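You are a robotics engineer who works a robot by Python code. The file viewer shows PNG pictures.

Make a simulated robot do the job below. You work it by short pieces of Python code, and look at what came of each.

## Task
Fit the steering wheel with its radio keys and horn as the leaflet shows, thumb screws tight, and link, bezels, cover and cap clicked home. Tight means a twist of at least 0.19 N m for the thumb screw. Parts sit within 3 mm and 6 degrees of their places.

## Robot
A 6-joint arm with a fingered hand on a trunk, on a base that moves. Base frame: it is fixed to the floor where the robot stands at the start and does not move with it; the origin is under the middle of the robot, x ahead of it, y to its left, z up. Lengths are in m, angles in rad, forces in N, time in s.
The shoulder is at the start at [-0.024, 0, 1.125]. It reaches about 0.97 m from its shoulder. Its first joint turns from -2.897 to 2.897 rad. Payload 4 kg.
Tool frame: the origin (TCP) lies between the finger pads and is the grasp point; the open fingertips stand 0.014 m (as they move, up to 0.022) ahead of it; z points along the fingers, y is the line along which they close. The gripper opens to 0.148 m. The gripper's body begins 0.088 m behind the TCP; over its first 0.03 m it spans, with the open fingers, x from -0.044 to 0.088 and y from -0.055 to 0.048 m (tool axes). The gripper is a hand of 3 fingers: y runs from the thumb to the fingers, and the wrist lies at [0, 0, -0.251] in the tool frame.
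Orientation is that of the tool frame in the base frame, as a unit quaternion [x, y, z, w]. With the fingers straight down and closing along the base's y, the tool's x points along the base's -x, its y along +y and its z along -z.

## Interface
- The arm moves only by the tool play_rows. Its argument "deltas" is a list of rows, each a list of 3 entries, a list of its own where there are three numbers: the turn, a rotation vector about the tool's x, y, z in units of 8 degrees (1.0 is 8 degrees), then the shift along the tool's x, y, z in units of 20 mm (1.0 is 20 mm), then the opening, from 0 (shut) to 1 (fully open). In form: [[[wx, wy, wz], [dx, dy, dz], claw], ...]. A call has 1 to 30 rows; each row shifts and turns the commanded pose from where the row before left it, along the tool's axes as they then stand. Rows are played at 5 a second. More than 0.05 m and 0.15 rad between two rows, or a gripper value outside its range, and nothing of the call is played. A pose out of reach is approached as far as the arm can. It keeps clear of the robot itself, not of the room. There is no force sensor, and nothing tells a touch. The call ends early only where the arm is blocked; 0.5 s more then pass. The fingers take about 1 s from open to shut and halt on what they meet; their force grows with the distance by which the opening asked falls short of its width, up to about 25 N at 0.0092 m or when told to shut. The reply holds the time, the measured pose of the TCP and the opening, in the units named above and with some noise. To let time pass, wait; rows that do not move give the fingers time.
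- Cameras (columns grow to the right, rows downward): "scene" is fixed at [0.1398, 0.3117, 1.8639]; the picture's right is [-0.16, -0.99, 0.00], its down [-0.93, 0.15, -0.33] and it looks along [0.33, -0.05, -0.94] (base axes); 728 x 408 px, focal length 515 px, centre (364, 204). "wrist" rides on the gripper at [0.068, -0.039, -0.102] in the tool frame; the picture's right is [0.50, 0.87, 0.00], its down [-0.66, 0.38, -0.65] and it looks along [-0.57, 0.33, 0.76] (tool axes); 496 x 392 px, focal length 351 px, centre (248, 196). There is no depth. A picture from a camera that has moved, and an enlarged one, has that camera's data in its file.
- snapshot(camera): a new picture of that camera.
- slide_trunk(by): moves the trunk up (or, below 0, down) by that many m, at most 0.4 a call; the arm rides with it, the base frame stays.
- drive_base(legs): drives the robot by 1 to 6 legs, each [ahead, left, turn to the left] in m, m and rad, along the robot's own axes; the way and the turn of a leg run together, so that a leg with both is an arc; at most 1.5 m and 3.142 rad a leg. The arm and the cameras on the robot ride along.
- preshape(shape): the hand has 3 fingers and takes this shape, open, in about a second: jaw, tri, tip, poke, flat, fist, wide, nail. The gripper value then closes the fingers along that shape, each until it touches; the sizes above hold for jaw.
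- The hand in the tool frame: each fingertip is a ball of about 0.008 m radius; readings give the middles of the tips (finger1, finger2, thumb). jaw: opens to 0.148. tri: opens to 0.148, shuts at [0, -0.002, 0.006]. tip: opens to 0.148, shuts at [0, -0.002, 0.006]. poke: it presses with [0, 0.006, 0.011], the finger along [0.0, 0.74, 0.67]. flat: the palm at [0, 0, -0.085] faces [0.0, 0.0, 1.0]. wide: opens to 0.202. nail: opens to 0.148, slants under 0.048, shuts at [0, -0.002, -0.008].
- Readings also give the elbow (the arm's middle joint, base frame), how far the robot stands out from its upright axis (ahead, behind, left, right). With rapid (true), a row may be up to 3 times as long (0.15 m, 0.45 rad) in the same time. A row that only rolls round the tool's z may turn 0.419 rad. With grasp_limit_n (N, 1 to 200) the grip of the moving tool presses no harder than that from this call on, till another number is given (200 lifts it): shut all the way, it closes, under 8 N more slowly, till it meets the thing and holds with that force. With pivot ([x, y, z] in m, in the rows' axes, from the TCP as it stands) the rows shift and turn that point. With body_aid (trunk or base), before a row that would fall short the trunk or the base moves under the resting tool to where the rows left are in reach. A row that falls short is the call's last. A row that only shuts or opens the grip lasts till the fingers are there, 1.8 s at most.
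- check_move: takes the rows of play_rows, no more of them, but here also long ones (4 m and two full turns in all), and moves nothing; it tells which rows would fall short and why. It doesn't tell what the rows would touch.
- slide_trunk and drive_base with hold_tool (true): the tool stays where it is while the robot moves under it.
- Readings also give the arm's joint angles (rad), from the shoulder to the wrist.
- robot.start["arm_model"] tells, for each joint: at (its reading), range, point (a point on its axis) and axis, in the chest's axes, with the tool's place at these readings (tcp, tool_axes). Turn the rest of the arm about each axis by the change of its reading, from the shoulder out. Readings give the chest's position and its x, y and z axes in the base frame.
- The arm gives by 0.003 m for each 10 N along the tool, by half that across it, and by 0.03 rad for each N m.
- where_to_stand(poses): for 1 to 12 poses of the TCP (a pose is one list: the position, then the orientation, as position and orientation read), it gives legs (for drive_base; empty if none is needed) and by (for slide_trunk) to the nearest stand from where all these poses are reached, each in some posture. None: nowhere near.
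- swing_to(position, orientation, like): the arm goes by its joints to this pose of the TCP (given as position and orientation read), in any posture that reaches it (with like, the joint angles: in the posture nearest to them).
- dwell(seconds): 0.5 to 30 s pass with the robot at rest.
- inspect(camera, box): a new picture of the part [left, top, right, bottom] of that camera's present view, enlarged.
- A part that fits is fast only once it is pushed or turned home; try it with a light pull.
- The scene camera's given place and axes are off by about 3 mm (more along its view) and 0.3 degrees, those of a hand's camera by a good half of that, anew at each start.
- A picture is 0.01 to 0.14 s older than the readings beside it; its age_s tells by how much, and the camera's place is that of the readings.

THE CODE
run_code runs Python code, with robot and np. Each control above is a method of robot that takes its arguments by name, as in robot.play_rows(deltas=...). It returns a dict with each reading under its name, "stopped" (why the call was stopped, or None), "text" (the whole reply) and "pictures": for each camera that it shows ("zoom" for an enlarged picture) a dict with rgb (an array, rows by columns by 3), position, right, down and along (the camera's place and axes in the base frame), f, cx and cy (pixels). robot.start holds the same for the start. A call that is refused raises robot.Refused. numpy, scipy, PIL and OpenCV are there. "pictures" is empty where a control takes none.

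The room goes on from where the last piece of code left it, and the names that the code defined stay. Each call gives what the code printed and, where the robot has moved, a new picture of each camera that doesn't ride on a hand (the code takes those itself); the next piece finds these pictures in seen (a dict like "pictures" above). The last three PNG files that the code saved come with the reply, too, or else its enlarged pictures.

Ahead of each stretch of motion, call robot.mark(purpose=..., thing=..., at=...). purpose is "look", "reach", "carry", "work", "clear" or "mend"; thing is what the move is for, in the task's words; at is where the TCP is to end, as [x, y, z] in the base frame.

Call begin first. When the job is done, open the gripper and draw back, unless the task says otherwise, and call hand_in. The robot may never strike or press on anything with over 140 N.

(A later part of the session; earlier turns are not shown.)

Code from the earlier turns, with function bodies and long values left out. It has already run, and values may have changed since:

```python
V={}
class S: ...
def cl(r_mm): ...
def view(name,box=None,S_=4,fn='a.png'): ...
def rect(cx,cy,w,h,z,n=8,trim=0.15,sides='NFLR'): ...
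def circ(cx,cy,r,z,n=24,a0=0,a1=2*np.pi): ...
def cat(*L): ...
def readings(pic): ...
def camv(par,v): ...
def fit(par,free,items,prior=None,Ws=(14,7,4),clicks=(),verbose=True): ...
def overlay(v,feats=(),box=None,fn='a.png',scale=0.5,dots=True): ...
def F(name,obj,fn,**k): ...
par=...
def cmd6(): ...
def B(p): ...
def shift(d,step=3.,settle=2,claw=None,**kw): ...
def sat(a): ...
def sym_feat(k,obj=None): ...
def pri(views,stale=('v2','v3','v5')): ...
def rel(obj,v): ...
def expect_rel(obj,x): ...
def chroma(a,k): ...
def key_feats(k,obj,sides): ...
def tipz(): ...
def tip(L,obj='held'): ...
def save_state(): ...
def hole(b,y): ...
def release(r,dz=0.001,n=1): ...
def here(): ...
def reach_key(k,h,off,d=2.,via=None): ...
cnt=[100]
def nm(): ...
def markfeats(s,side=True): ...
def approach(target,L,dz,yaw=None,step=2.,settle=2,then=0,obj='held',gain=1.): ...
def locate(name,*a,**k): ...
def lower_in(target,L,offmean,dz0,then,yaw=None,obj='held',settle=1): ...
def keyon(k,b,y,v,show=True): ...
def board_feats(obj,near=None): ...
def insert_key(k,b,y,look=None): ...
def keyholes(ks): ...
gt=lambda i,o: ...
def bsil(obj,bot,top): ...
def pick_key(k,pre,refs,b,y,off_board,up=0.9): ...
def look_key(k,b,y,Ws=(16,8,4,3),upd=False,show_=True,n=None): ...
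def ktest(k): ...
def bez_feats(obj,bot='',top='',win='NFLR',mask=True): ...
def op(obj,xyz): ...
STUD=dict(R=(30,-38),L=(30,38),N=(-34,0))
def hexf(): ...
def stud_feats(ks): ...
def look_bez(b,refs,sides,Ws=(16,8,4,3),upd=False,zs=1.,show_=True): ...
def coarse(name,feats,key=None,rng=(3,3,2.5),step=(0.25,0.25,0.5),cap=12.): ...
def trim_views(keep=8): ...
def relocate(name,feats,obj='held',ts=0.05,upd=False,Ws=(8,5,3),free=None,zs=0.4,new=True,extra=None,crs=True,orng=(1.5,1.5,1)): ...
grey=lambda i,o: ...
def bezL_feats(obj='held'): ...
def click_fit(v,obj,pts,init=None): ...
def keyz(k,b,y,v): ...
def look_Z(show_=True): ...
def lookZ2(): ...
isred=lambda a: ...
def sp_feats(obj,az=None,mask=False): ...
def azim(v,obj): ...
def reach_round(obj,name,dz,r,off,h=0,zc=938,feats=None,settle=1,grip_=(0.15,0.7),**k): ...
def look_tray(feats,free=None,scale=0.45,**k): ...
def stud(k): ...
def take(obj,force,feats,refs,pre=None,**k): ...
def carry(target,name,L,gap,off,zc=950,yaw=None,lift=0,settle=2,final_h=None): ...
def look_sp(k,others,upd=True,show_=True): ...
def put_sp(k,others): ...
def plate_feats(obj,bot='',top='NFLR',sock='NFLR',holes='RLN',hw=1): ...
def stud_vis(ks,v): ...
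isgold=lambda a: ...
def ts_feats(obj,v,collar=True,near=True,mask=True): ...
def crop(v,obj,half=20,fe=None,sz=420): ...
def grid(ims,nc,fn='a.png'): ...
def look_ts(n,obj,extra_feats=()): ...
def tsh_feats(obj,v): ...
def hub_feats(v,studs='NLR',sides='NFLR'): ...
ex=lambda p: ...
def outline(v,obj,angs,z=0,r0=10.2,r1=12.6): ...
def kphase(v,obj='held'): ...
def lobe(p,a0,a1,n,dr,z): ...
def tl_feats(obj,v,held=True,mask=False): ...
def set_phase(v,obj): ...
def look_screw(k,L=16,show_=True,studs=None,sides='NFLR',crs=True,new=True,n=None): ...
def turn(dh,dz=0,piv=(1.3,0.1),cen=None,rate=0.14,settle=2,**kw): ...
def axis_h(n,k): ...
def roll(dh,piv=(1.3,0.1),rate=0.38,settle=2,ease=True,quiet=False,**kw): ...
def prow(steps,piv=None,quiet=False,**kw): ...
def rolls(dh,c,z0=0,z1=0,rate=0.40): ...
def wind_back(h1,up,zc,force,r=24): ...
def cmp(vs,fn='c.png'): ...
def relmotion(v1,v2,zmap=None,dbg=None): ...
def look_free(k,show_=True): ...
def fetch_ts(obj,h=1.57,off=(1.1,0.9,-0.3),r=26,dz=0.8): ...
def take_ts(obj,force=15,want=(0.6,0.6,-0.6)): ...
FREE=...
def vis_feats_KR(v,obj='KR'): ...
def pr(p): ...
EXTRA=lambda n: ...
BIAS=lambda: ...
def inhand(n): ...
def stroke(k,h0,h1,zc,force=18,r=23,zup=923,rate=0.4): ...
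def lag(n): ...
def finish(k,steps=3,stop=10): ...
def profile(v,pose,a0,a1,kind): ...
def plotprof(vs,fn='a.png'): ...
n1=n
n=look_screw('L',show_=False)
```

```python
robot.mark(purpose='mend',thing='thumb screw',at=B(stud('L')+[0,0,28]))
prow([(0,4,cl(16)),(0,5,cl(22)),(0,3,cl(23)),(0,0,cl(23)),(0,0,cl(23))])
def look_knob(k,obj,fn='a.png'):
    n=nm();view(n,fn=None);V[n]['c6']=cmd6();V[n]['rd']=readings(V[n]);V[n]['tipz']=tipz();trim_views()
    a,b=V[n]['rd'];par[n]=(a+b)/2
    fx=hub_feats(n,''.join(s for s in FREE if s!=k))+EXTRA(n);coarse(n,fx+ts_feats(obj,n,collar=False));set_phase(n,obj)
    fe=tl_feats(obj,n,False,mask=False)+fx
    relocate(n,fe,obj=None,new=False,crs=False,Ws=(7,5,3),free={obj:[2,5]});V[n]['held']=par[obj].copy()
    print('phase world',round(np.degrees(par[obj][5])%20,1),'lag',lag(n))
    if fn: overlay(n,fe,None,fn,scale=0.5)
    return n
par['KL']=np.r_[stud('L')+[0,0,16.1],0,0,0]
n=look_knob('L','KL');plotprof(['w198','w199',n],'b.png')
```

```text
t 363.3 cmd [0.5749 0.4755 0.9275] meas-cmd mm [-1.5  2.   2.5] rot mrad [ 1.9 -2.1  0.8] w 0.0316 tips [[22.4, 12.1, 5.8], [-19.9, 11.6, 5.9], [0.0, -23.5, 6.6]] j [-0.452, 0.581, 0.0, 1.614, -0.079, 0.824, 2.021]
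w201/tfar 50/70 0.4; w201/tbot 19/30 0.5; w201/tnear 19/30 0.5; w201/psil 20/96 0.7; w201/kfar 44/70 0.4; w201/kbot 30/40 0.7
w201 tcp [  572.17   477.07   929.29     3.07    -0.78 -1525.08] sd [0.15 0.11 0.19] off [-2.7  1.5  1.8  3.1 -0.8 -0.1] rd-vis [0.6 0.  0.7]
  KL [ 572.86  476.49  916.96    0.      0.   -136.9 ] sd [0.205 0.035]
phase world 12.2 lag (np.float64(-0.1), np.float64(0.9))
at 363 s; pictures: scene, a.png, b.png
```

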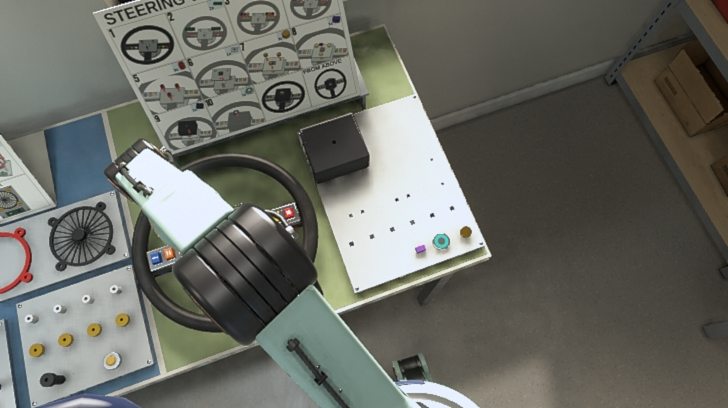

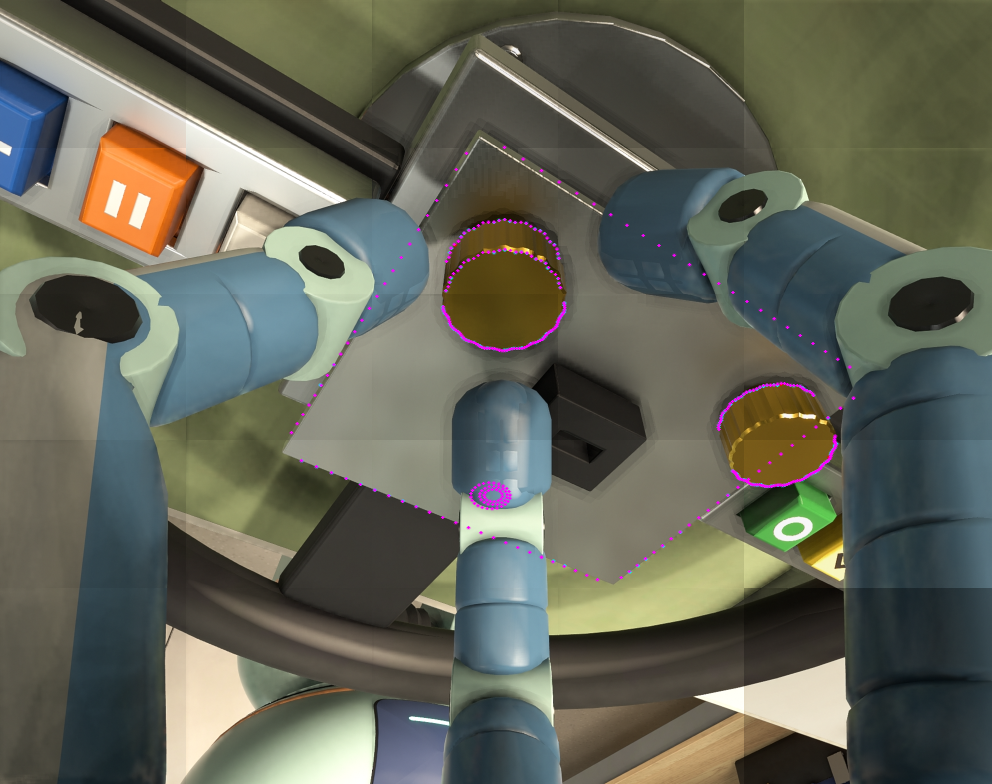

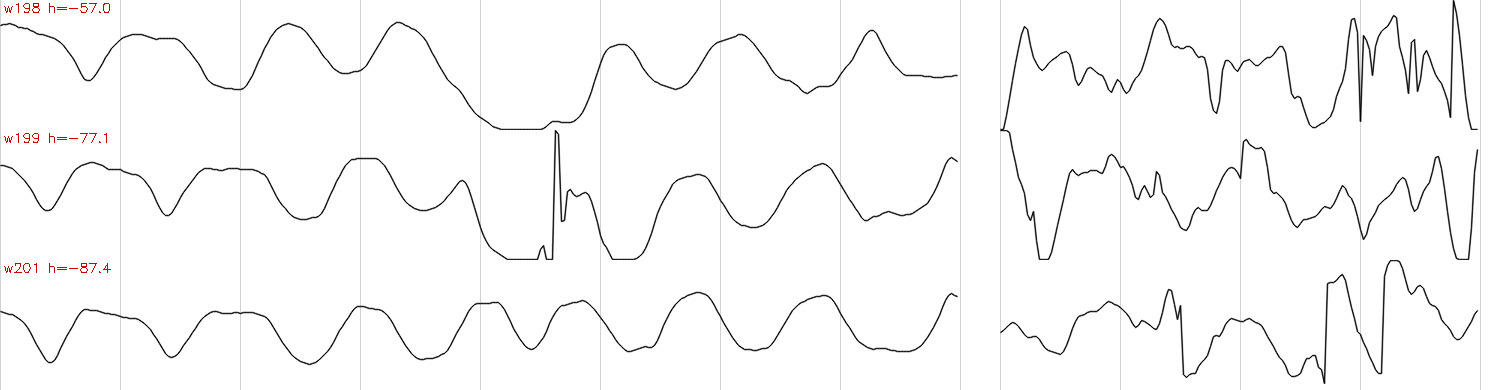

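```python
robot.mark(purpose='work',thing='thumb screw',at=B(stud('L')+[0,0,15]))
shift([[0.5,-0.4,-6],[0,0,-4.5],[0,0,-2.8]],step=7,settle=1,quiet=True)
prow([(0,0,0.)],grasp_limit_n=200)
S.rel=(np.array([0,0,1.]),S.rel[1]);S.zrel=(1.,tipz())
a=look_screw('L',show_=False);out=[a];print('lag',lag(a))
for i in range(3):
    prow([(-0.025,0,0.)]*4+[(0,0,0.)])
    b=look_screw('L',show_=False);out.append(b);print('== h',round(S.h,2),'lag',lag(b))
    if min(lag(b))>11: break
n=b;plotprof(out);cmp(out,'b.png')
```

```text
t 365.2 cmd [0.5754 0.4751 0.9142] meas-cmd mm [-1.7  2.7  1. ] rot mrad [ 1.9 -2.1  2.8] w 0.0197 tips [[13.7, 8.4, 4.5], [-15.6, 9.3, 4.9], [0.2, -15.7, 4.3]] j [-0.449, 0.604, 0.0, 1.621, -0.079, 0.796, 2.019]
w202 tcp [572.98 476.7  916.     0.    -0.    -1.52] off [-2.4  1.6  1.8  1.2 -2.8  0.8] sd [0.16 0.16 0.21] [0.23 0.22 0.36] rel [-0.37  0.08  1.17] tilt [ 1. -7.]
   collar-stud [0.29 0.6  0.35] top-stud [ 0.18  0.57 16.35] phase world 14.6 (11.61, 0.17) in hand 1.9
lag (np.float64(0.8), np.float64(2.6))
t 367.0 cmd [0.5754 0.4751 0.9142] meas-cmd mm [-1.9  2.7  1.2] rot mrad [2.2 1.7 4.3] w 0.0197 tips [[14.1, 6.6, 5.2], [-14.0, 8.8, 5.4], [0.2, -15.7, 4.3]] j [-0.447, 0.606, 0.0, 1.618, -0.073, 0.799, 2.112]
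w203 tcp [572.14 477.34 915.34   0.     0.    -1.62] off [-3.3  2.3  1.1  3.2  0.7  2.4] sd [0.22 0.13 0.24] [0.3  0.19 0.39] rel [0.52 0.37 1.31] tilt [0. 2.]
   collar-stud [-0.41  0.31 -0.17] top-stud [-0.37  0.3  15.83] phase world 11.7 (11.49, 0.17) in hand 4.7
== h -1.63 lag (np.float64(2.4), np.float64(4.1))
t 368.1 cmd [0.5754 0.475  0.9142] meas-cmd mm [-1.9  2.9  1. ] rot mrad [ 2.3  1.6 10.2] w 0.0197 tips [[14.1, 6.6, 5.2], [-12.1, 9.4, 5.2], [0.2, -15.7, 4.3]] j [-0.449, 0.606, 0.0, 1.618, -0.077, 0.799, 2.206]
w204 tcp [572.34 476.94 915.2    0.     0.    -1.71] off [-3.1  1.9  1.   2.9  1.5 11.7] sd [0.23 0.15 0.22] [0.33 0.21 0.4 ] rel [0.49 0.53 1.49] tilt [2. 2.]
   collar-stud [-0.09 -0.09 -0.14] top-stud [-0.06 -0.12 15.86] phase world 11.4 (10.4, 0.16) in hand 9.6
== h -1.73 lag (np.float64(11.7), np.float64(11.1))
at 368 s; pictures: scene, a.png, b.png
```

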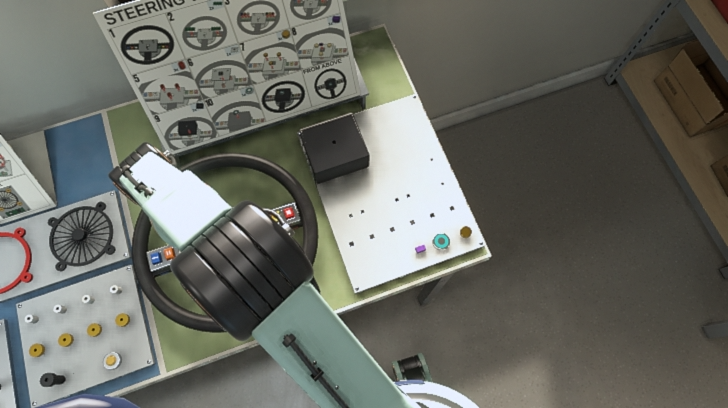

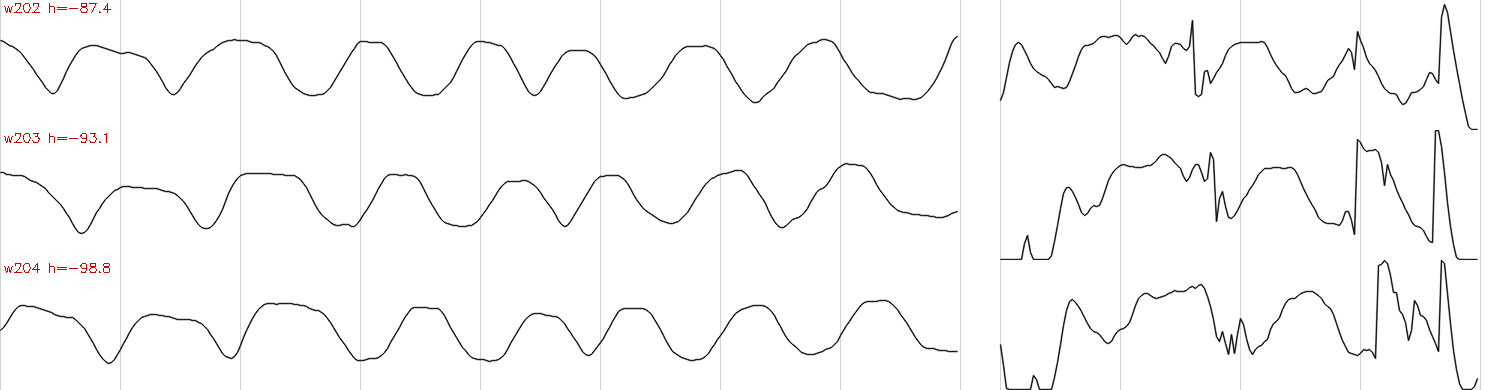

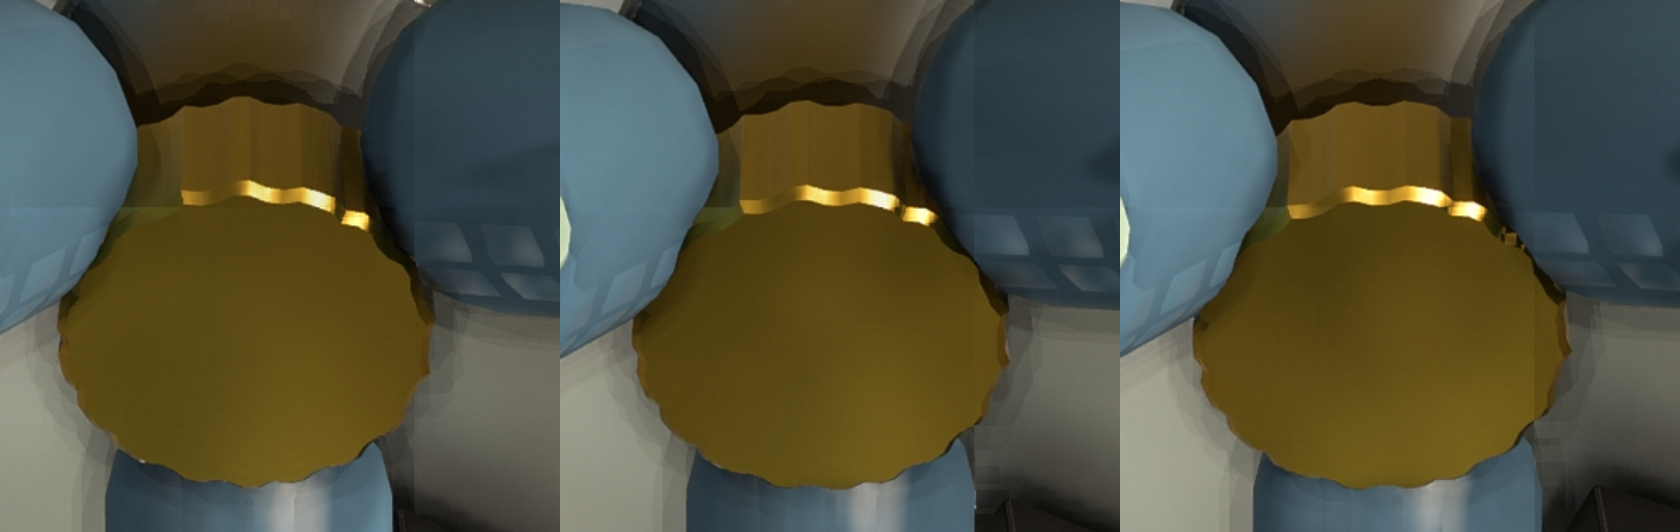

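```python
a=n
prow([(-0.025,0,0.)]*3+[(0,0,0.)])
b=look_screw('L',show_=False);print('lag',lag(b))
robot.mark(purpose='clear',thing='thumb screw',at=B(stud('L')+[0,0,15]))
prow([(0,0,cl(23)),(0,0,cl(23))])
c=look_screw('L',show_=False);print('lag',lag(c),relmotion(b,c))
n=c;plotprof([a,b,c]);cmp([a,b,c],'b.png')
```

```text
t 369.1 cmd [0.5754 0.475  0.9142] meas-cmd mm [-1.5  2.8  1.1] rot mrad [2.4 1.5 9.2] w 0.0197 tips [[14.1, 6.6, 5.2], [-12.1, 9.4, 5.2], [0.2, -15.7, 4.3]] j [-0.447, 0.606, 0.0, 1.616, -0.073, 0.801, 2.283]
w205 tcp [572.64 476.66 915.3    0.     0.    -1.79] off [-2.8  1.6  1.1  3.4  0.9  9. ] sd [0.31 0.14 0.28] [0.36 0.19 0.41] rel [ 0.46 -0.03  1.32] tilt [ 3. -6.]
   collar-stud [-0.25 -0.23 -0.2 ] top-stud [-0.34 -0.28 15.8 ] phase world 13.0 (9.74, 0.16) in hand 15.6
lag (np.float64(9.0), np.float64(8.6))
t 370.7 cmd [0.5754 0.475  0.9142] meas-cmd mm [-1.7  2.1  2.3] rot mrad [ 4.3  1.1 -0.8] w 0.0305 tips [[18.4, 10.9, 6.3], [-18.3, 11.2, 5.8], [1.0, -23.8, 5.4]] j [-0.447, 0.606, 0.0, 1.616, -0.073, 0.803, 2.292]
w206 tcp [572.13 476.99 916.11   0.     0.    -1.8 ] off [-3.3  2.   1.9  3.8  2.3 -0.9] sd [0.17 0.11 0.24] [0.26 0.17 0.39] rel [0.37 0.35 0.88] tilt [ 5. -7.]
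   collar-stud [-0.35  0.14  0.16] top-stud [-0.47  0.05 16.16] phase world 11.9 (10.68, 0.15) in hand 15.1
lag (np.float64(-0.9), np.float64(-0.4)) (array([ -0.08,   0.03,   1.  ,   0.39,   0.99, -16.48]), 62, 0.89)
at 371 s; pictures: scene, a.png, b.png
```

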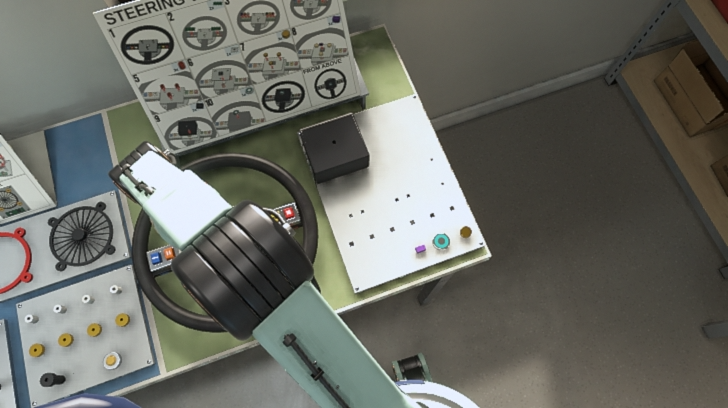

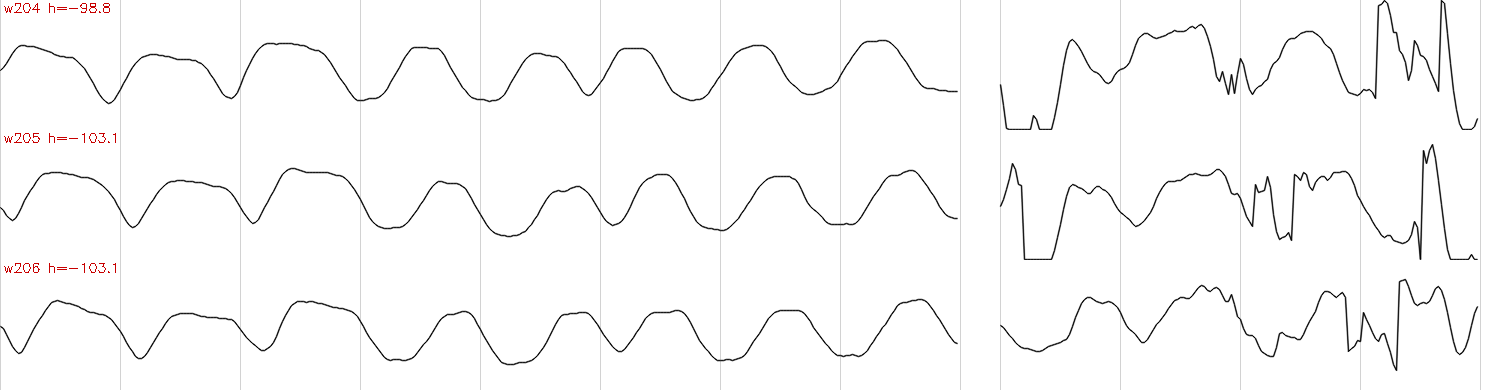

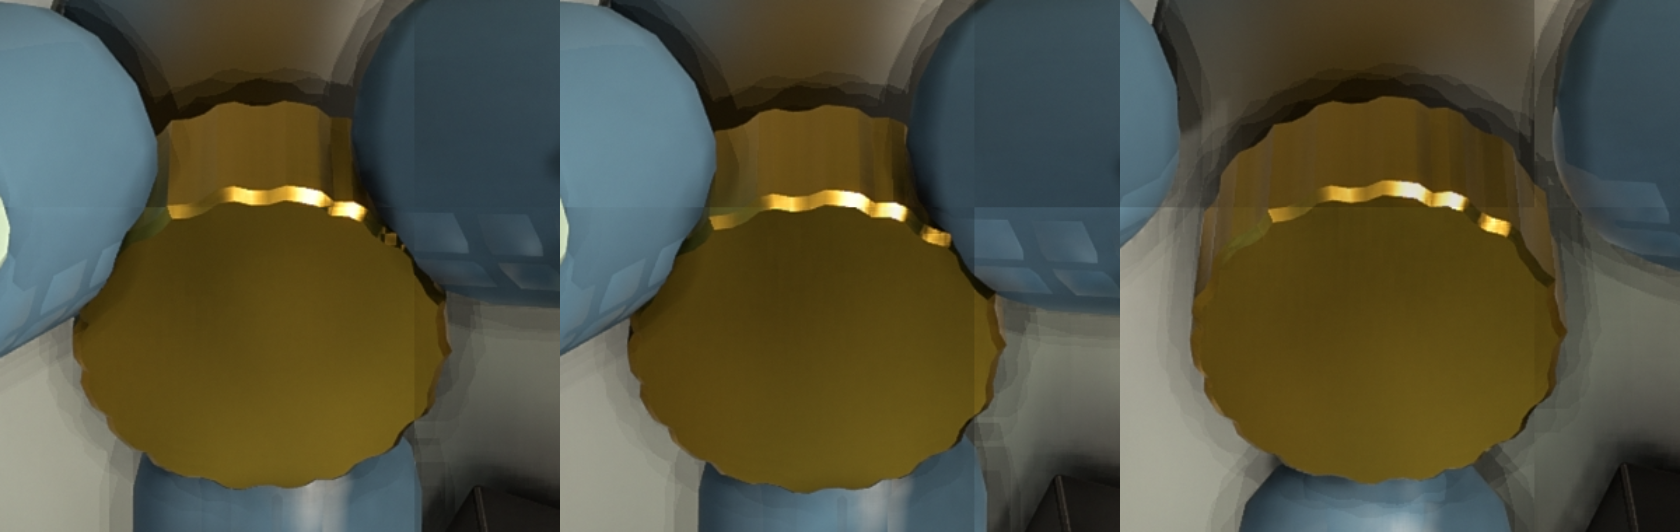

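```python
n=fetch_ts('TA',off=(0.3,1.3,0.4),dz=1.3,r=25)
```

```text
t 375.0 cmd [ 0.396  -0.0224  0.8509] meas-cmd mm [-3.1  2.   0.7] rot mrad [ 0.4  4.  -3. ] w 0.034 tips [[21.5, 13.1, 6.4], [-21.1, 12.0, 6.5], [0.1, -25.2, 5.7]] j [0.688, 0.518, 0.0, 2.133, 0.216, 0.398, -2.454]
w207/tfar 48/70 0.5; w207/tbot 18/30 0.4; w207/tnear 15/30 1.0
w207 tcp [ 393.29  -20.81  851.55    0.39    2.32 1566.34] sd [0.2  0.12 0.29] off [-2.7  1.5  0.6  0.4  2.3 -3.7] rd-vis [-0.1  0.3  0.6]
  TA [396.32 -21.05 850.01   0.     0.    39.73] sd [0.036]
at 375 s; pictures: scene, a.png
```

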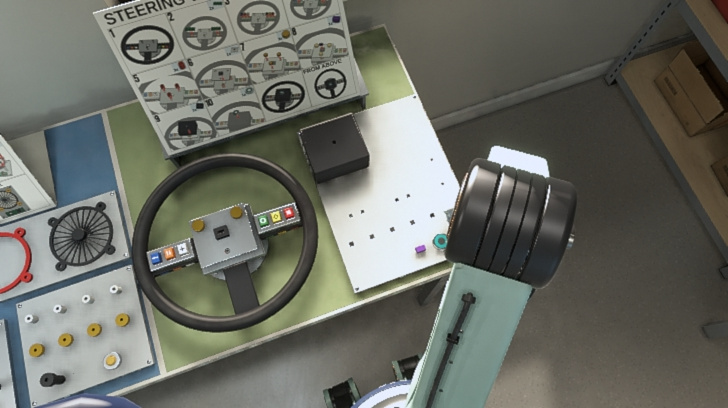

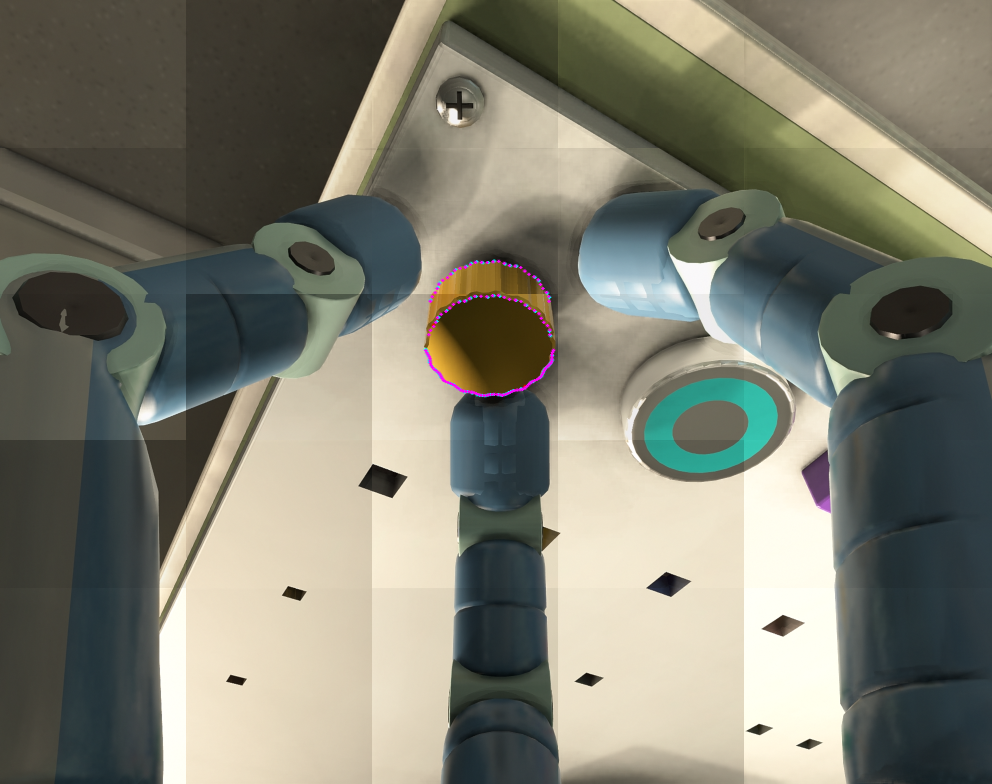

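```python
n,fe=take_ts('TA',want=(0.0,0.0,-1.2))
ok=np.linalg.norm(S.rel[0])<3.2 and 0.016<S.last['width']<0.025
overlay(n,fe,(820,400,1200,820),'c.png',scale=1.2)
if ok:
    carry(stud('N'),'thumb screw',16,8,[-2.0,1.3,1.4],zc=955,lift=8,final_h=3.37)
    print(S.last['text'].split('joints allow')[1][:50])
    FREE='N';EXTRA=lambda n:vis_feats_KR(n,'KR')+[dict(f,name=f['name']+'L') for f in vis_feats_KR(n,'KL')]
    n=look_screw('N');print('true error',(tip(16)-stud('N')-BIAS()).round(2))
```

```text
t 376.4 cmd [ 0.3986 -0.0226  0.8506] meas-cmd mm [-2.   0.7  0.6] rot mrad [0.  0.  3.2] w 0.0199 tips [[14.6, 7.5, 4.6], [-14.4, 8.5, 4.3], [0.3, -17.2, 4.6]] j [0.684, 0.522, 0.0, 2.124, 0.215, 0.401, -2.456]
w208/tfar 35/70 0.4; w208/tbot 25/30 0.4; w208/tnear 21/30 0.9
rel [ 0.04 -0.21 -1.08]
t 382.1 cmd [0.5109 0.4371 0.9245] meas-cmd mm [-1.6  1.3  1.4] rot mrad [-4.2 -1.5 -5. ] w 0.0199 tips [[14.2, 8.3, 5.1], [-14.4, 8.5, 4.3], [0.3, -17.2, 4.6]] j [-0.436, 0.44, 0.0, 1.906, -0.094, 0.677, -2.862]
 a turn about the tool's z of: [5.76, 0.0]
trunk t
Traceback (most recent call last):
  File "code166", line 8, in <module>
    n=look_screw('N');print('true error',(tip(16)-stud('N')-BIAS()).round(2))
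  File "code131", line 5, in look_screw
    coarse(n,fx);setrel('held',par[n],S.rel);par['held'][3:5]=0
    ~~~~~~^^^^^^
  File "code80", line 8, in coarse
    P,N=world(par,f);Tn=np.tile([0,0,1.],(len(P),1)) if f.get('vert') else np.cross([0,0,1.],N);q=pj(pic,cam,P);t=pj(pic,cam,P+0.1*Tn)-q;t/=np.linalg.norm(t,axis=1)[:,None]
        ~~~~~^^^^^^^
  File "code110", line 3, in <lambda>
    L=[F('pholes',obj,lambda p:cat(*[circ(*STUD[k],p['ld'][2],0,24) for k in holes]),thr=1.2,w=hw),
                               ~~~^^^^^^^^^^^^^^^^^^^^^^^^^^^^^^^^^^^^^^^^^^^^^^^^^^
ValueError: need at least one array to concatenate
at 382 s; pictures: scene, c.png
```

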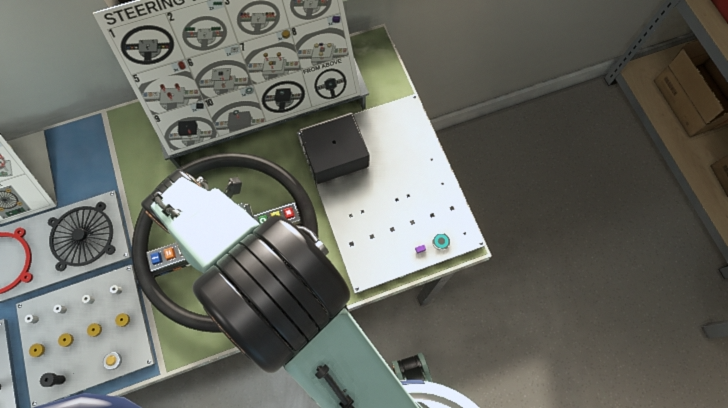

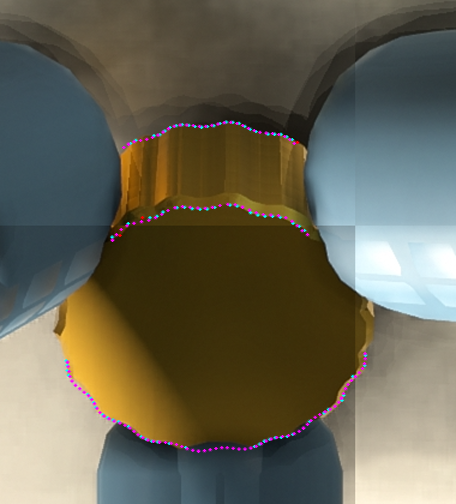

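```python
def hub_feats(v,studs='NLR',sides='NFLR'):
    c=camv(par,v)[0]-par['plateW'][:3]
    bot=''.join(s for s,ok in(('N',c[0]<-52),('F',c[0]>52),('L',c[1]>58),('R',c[1]<-58)) if ok and s in sides);top=''.join(s for s in sides if s not in bot)
    L=plate_feats('plateW',bot,top,'',studs)
    if not studs: L=L[1:]
    return L+[F('stud'+k,'wheel',lambda p,k=k:cat(circ(*STUD[k],p['st'][1],p['st'][0],14),circ(*STUD[k],p['st'][2],p['st'][0],18)),thr=1.5,W=0.6) for k in studs]
n='w%d'%cnt[0];n=look_screw('N',new=False,n=n);print('true error',(tip(16)-stud('N')-BIAS()).round(2))
sk=[f for f in plate_feats('plateW','','NFLR','NFLR') if f['name'] in('sock','slot')]
def crop_at(v,c,half,fe,sz=560):
    par['tmpC']=np.r_[np.array(c,float)+[0,0,6],0,0,0];return crop(v,'tmpC',half,fe,sz)
grid([crop_at(v,op('plateW',[3.4,0,8]),22,sk) for v in('w181','w196','w197','w201','w204',n)],3,'c.png')
```

```text
w209 tcp [509.13 438.37 925.71  -0.    -0.    -2.92] off [   -1.8     1.3     1.2    -3.1    -0.7 -6287.6] sd [0.1  0.23 0.2 ] [0.2  0.28 0.36] rel [ 0.09 -0.5  -0.93] tilt [-8. -5.]
   collar-stud [0.2  0.14 7.96] top-stud [ 0.12  0.27 23.96] phase world 6.0 (4.77, 0.11) in hand 13.1
true error [ 0.54 -0.22  7.96]
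at 382 s; pictures: a.png, b.png, c.png
```

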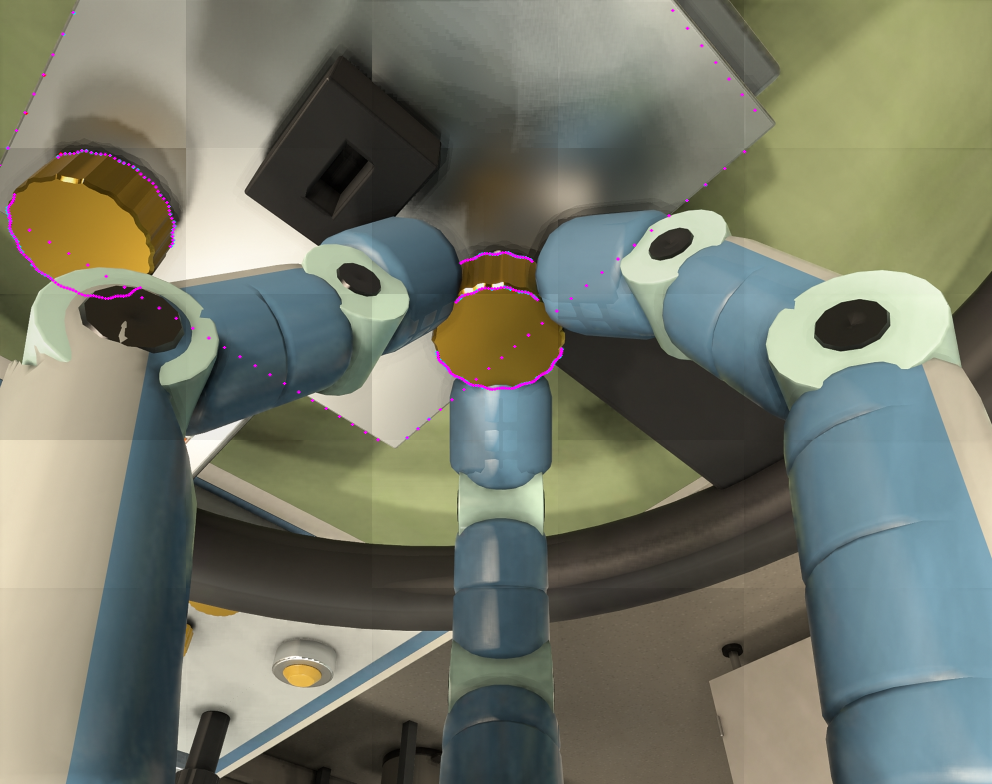

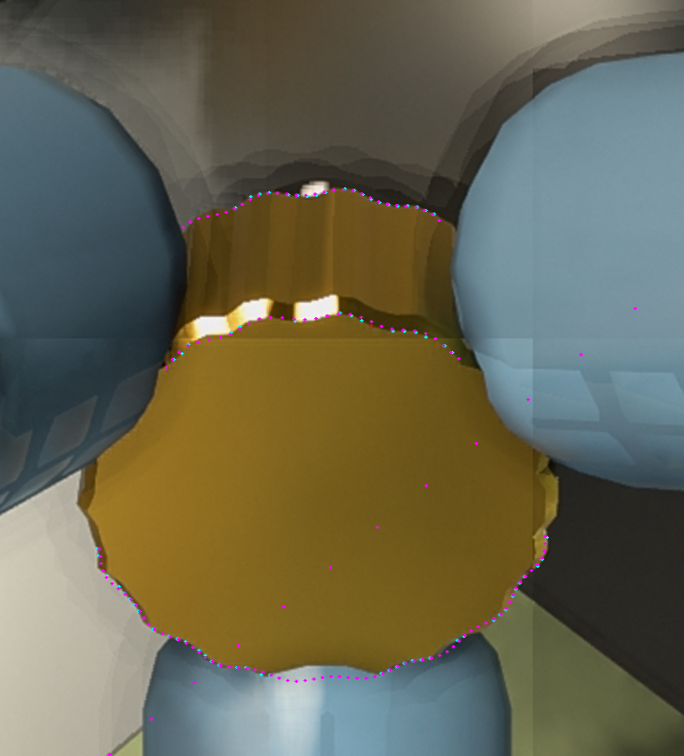

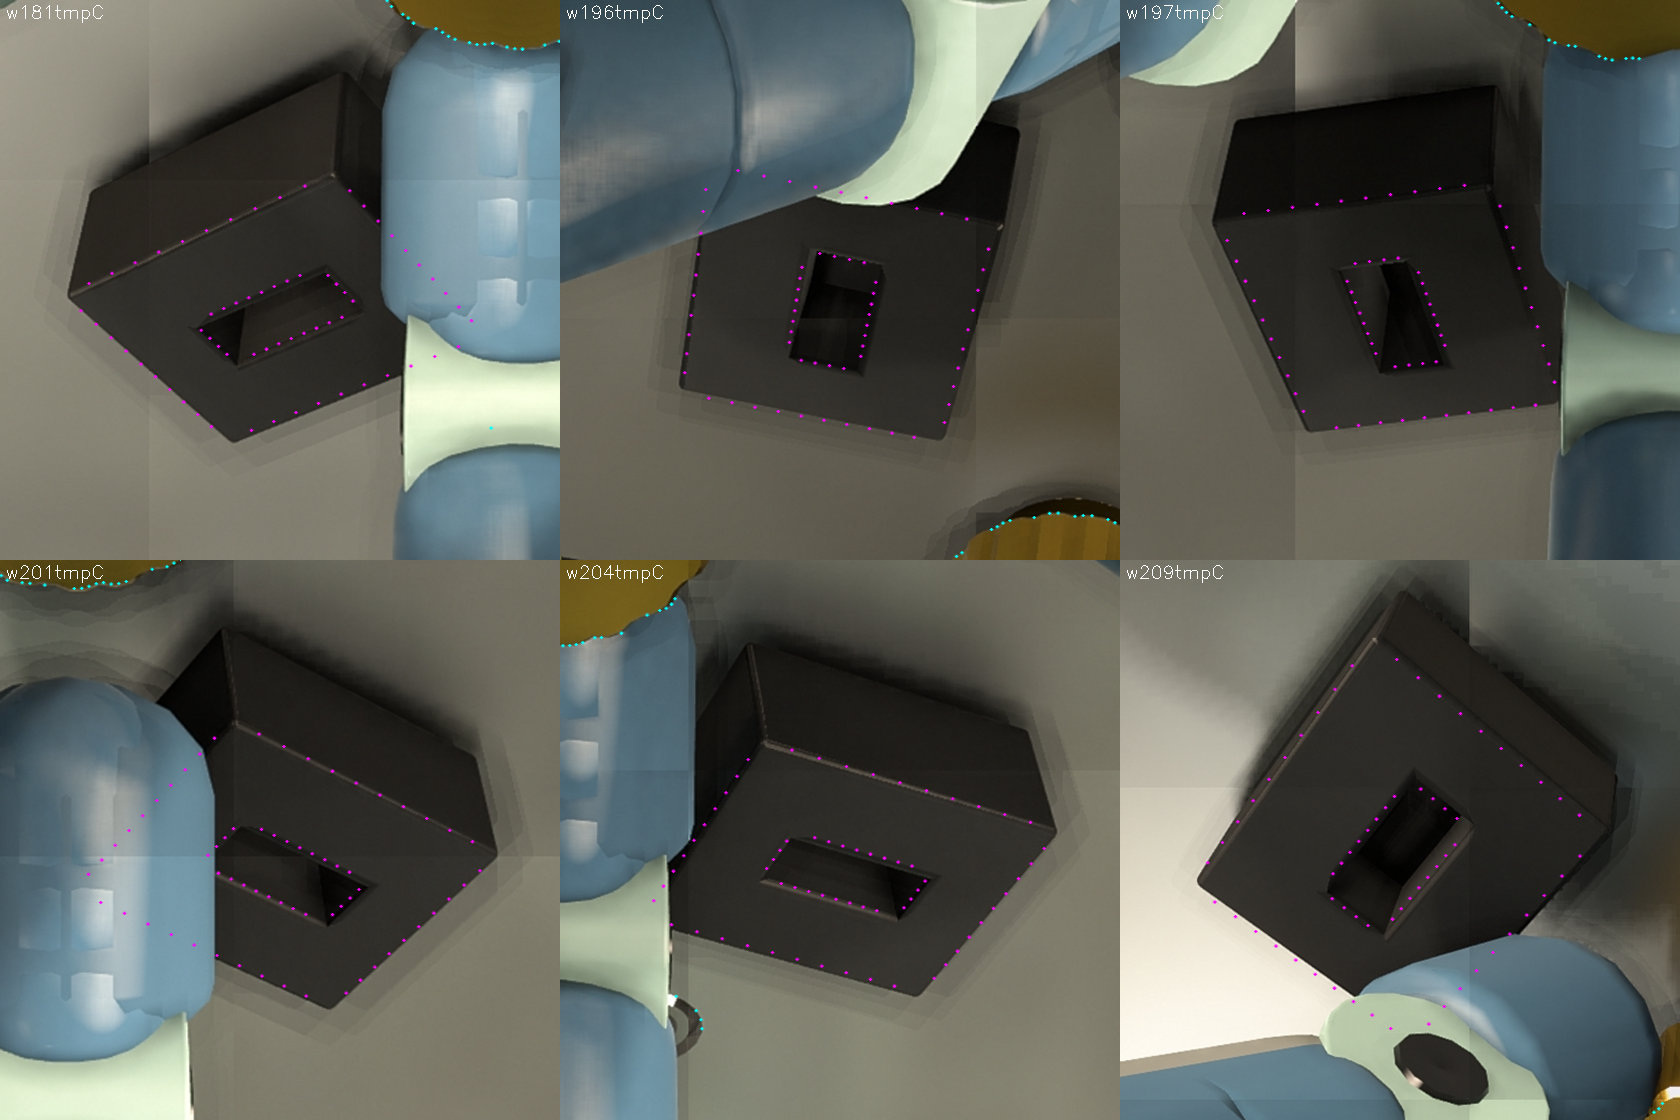

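```python
par['sk']=np.array([3.4,22.,26.,11.9,0.])   # socket centre u, size u, size v, height, centre v
par['pp']=np.array([0.,100.,110.,0.])
def facing(c,cx,cy,w,h): return ''.join(s for s,ok in(('N',c[0]<cx-w/2),('F',c[0]>cx+w/2),('L',c[1]>cy+h/2),('R',c[1]<cy-h/2)) if ok)
dark_in=lambda i,o:i.sum(-1)<0.8*o.sum(-1)
def plateF(v,sock=True):
    c=camv(par,v)[0]-par['plateW'][:3];fs=facing(c,0,0,100,110);top=''.join(s for s in 'NFLR' if s not in fs)
    L=[F('ptop','plateW',lambda p:rect(p['pp'][0],0,p['pp'][1],p['pp'][2],-0.4,30,0.04,top),thr=1.5)]
    if sock:
        fs=facing(c,3.4,0,22,26);t2=''.join(s for s in 'NFLR' if s not in fs)
        L.append(F('sktop','plateW',lambda p:rect(p['sk'][0],p['sk'][4],p['sk'][1],p['sk'][2],p['sk'][3]-0.4,14,0.08,t2),thr=1.5,test=dark_in))
        if fs: L.append(F('skbot','plateW',lambda p:rect(p['sk'][0],p['sk'][4],p['sk'][1],p['sk'][2],0,10,0.08,fs),thr=1.,test=dark_in,w=0.4))
    return L
def knobF(v,obj): return [dict(f,name=f['name']+obj) for f in vis_feats_KR(v,obj)]
vs=['w181','w184','w185','w188','w189','w193','w194','w196','w197','w198','w199','w201','w204','w206','w209']
items=[]
for v in vs:
    fe=plateF(v)
    if v!='w209': fe+=[f for f in hub_feats(v,'NL' if v=='w181' else 'N') if f['name']!='psil']
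    fe+=knobF(v,'KR') if v!='w181' else tl_feats('KR',v,False)
    if v in('w206','w201'): fe+=[dict(f,name=f['name']+'L') for f in tl_feats('KL',v,False)]
    if v=='w209': fe+=knobF(v,'KL')
    items+=[(v,f) for f in fe]
par['KL'][5]=V['w206']['held'][5]
def pr(p):
    o=[(p['plateW'][[0,1,2,5]]-[542.8,438.5,901.3,-0.002])/[1,1,0.3,0.02],[p['sk'][4]/0.1]]
    for v in vs:
        for x in V[v]['rd']:
            d=p[v]-x;d[5]=(d[5]+np.pi)%(2*np.pi)-np.pi;o.append(d/[1.2,1.2,1.2,.003,.003,.003])
    return o
fr={v:None for v in vs};fr.update({'plateW':[0,1,2,5],'KR':[2,5],'KL':[2,5],'sk':None,'pp':[0,1,2]})
old=par['w209'].copy()
sd_=fit(par,fr,items,pr,Ws=(14,10,6,4,3),verbose=False)
for k in('plateW','sk','pp','KR','KL','w209'): print(k,par[k].round(4),sd_[k])
print(old)
grid([crop_at(v,op('plateW',[3.4,0,8]),22,plateF(v)) for v in('w181','w196','w197','w201','w204',n)],3,'c.png')
overlay('w209',plateF('w209')+knobF('w209','KL')+stud_feats('N'),(0,0,1700,1000),'a.png',scale=0.9)
```

```text
plateW [542.8381 439.1686 901.2395   0.       0.      -0.0016] [0.0869, 0.0545, 0.0819, 0.001]
sk [ 3.1402 22.3303 25.9224 11.9625 -0.0216] [0.1037, 0.1572, 0.1302, 0.1101, 0.0541]
pp [ -0.1117  98.9433 110.9787   0.    ] [0.0773, 0.142, 0.1797]
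KR [572.7689 400.4941 917.0685   0.       0.       2.2945] [0.0727, 0.0123]
KL [572.855  476.4941 917.1707   0.       0.      -2.2613] [0.152, 0.0334]
w209 [509.1181 438.8439 925.4341  -0.0024  -0.0003  -2.9171] [0.0913, 0.2085, 0.2418, 0.0018, 0.0019, 0.0017]
[509.1261 438.3702 925.7136  -0.0031  -0.0007  -2.9176]
at 382 s; pictures: c.png, a.png
```

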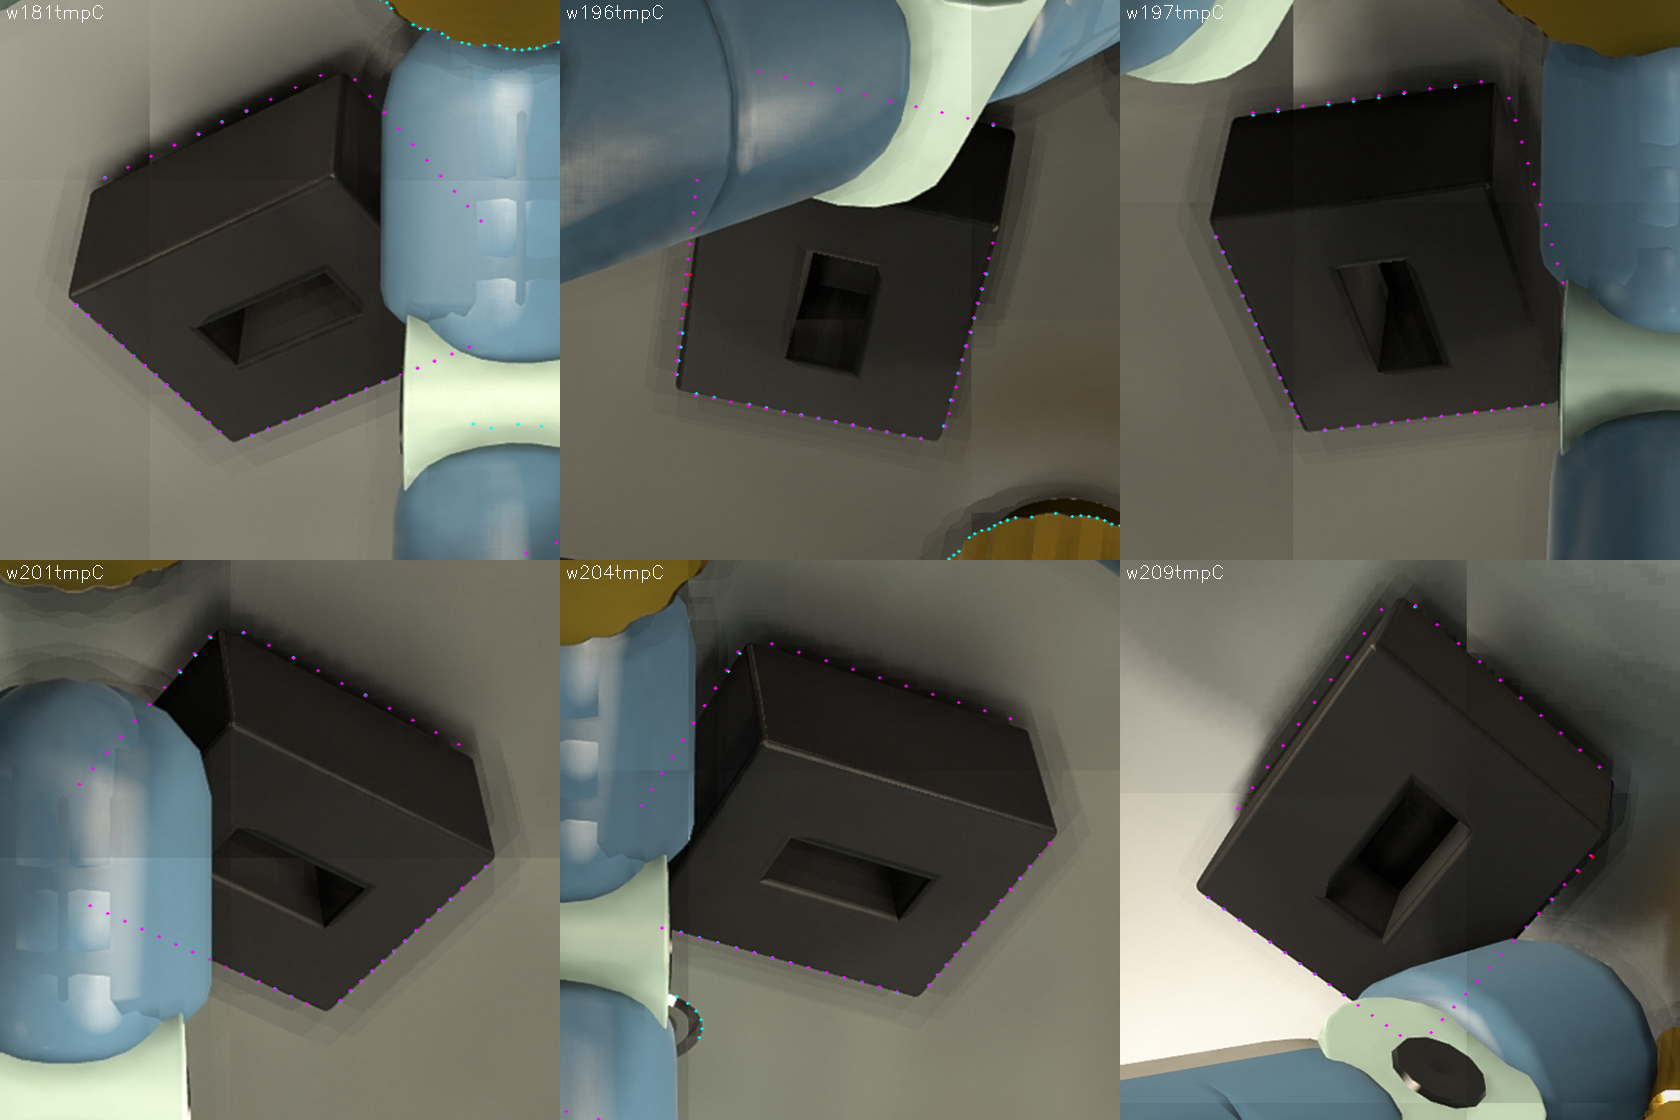

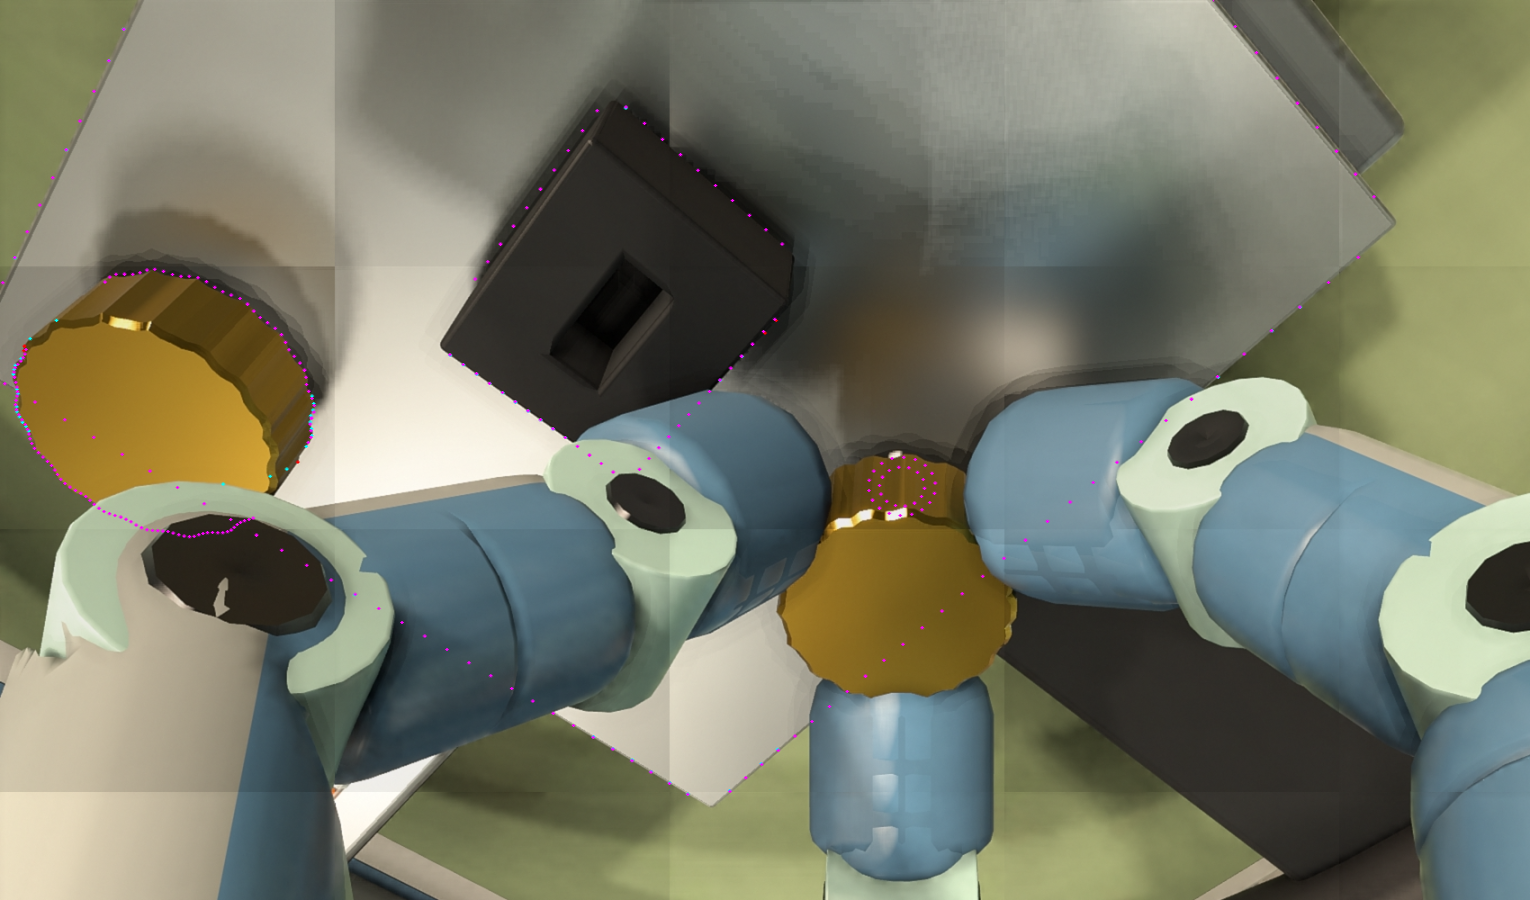

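```python
hub_feats0=hub_feats
hub_feats=lambda v,studs='',sides='':plateF(v)
EXTRA=lambda n:knobF(n,'KR')+knobF(n,'KL')
PIV=(-0.1,-0.2)
robot.mark(purpose='work',thing='thumb screw',at=B(stud('N')+[0,0,20]))
shift([[-0.45,-0.35,-2.4],[0,0,-2.2],[0,0,-1.4]],step=2.5,settle=2)
n=look_screw('N',show_=False);print(axis_h(n,'N'),'true error',(tip(16)-stud('N')-BIAS()).round(2));n0=n
e=tip(16)-stud('N')-BIAS()
if 2.0<e[2]<3.8 and np.hypot(*e[:2])<0.9:
    prow([(-0.1,-0.05,0.)]+[(-0.14,-0.06,0.)]*5+rolls(-2.47-S.h+0.8,0.,-0.1,0)+[(0,0,0.)])
    print(S.last['text'].split('joints allow')[1][:50])
    n=look_screw('N',show_=False);print(axis_h(n,'N'));n1=n
    shift([0,0,3.8],step=2.)
    n=look_screw('N');print(axis_h(n,'N'));cmp([n0,n1,n])
else: overlay(n,plateF(n),None,'a.png')
```

```text
t 383.2 cmd [0.5104 0.4367 0.9185] meas-cmd mm [-2.1  1.5  2.2] rot mrad [-1.3 -4.3 -5. ] w 0.0199 tips [[14.2, 8.3, 5.1], [-14.4, 8.5, 4.3], [0.3, -17.2, 4.6]] j [-0.435, 0.449, 0.0, 1.911, -0.094, 0.663, -2.864]
w210 tcp [508.73 438.27 920.64  -0.    -0.    -2.92] off [   -1.7     1.6     2.1    -1.3    -3.6 -6289.2] sd [0.08 0.21 0.21] [0.18 0.26 0.36] rel [ 0.04 -0.48 -0.71] tilt [-3. -5.]
   collar-stud [-0.14  0.12  3.11] top-stud [-0.22  0.17 19.11] phase world 6.1 (4.47, 0.14) in hand 13.4
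19.48 true error [ 0.2  -0.24  3.11]
t 387.6 cmd [0.5105 0.4367 0.918 ] meas-cmd mm [-1.5  1.4  2. ] rot mrad [ 2.7  0.7 -6.3] w 0.0203 tips [[14.2, 8.3, 5.1], [-15.1, 8.1, 5.5], [0.3, -17.2, 4.6]] j [-0.431, 0.45, 0.0, 1.908, -0.086, 0.663, 2.965]
 a turn about the tool's z of: [0.0, -5.934]
trunk
w211 tcp [508.33 438.42 920.75   0.    -0.    -2.48] off [-2.2  1.7  2.7  2.5 -0.1 -5.2] sd [0.08 0.09 0.17] [0.2  0.15 0.34] rel [-0.16 -0.6  -0.67] tilt [ 2. -2.]
   collar-stud [-0.7   0.47  3.25] top-stud [-0.73  0.43 19.25] phase world 11.8 (10.6, 0.11) in hand 13.6
20.37
t 388.4 cmd [0.5105 0.4367 0.9218] meas-cmd mm [-1.2  1.5 -2.1] rot mrad [ 0.4  4.5 -0. ] w 0.0203 tips [[14.2, 8.3, 5.1], [-16.3, 8.7, 4.6], [0.3, -17.2, 4.6]] j [-0.431, 0.449, 0.0, 1.908, -0.087, 0.668, 2.964]
w212 tcp [508.75 438.11 920.42   0.     0.    -2.47] off [-1.8  1.4 -1.4  1.3  4.2 -1. ] sd [0.06 0.07 0.13] [0.21 0.14 0.34] rel [-0.25 -0.53 -1.15] tilt [-0. -4.]
   collar-stud [-0.13  0.11  2.44] top-stud [-0.2   0.11 18.44] phase world 11.8 (9.13, 0.07) in hand 13.4
18.75
at 388 s; pictures: scene, a.png, b.png, c.png
```

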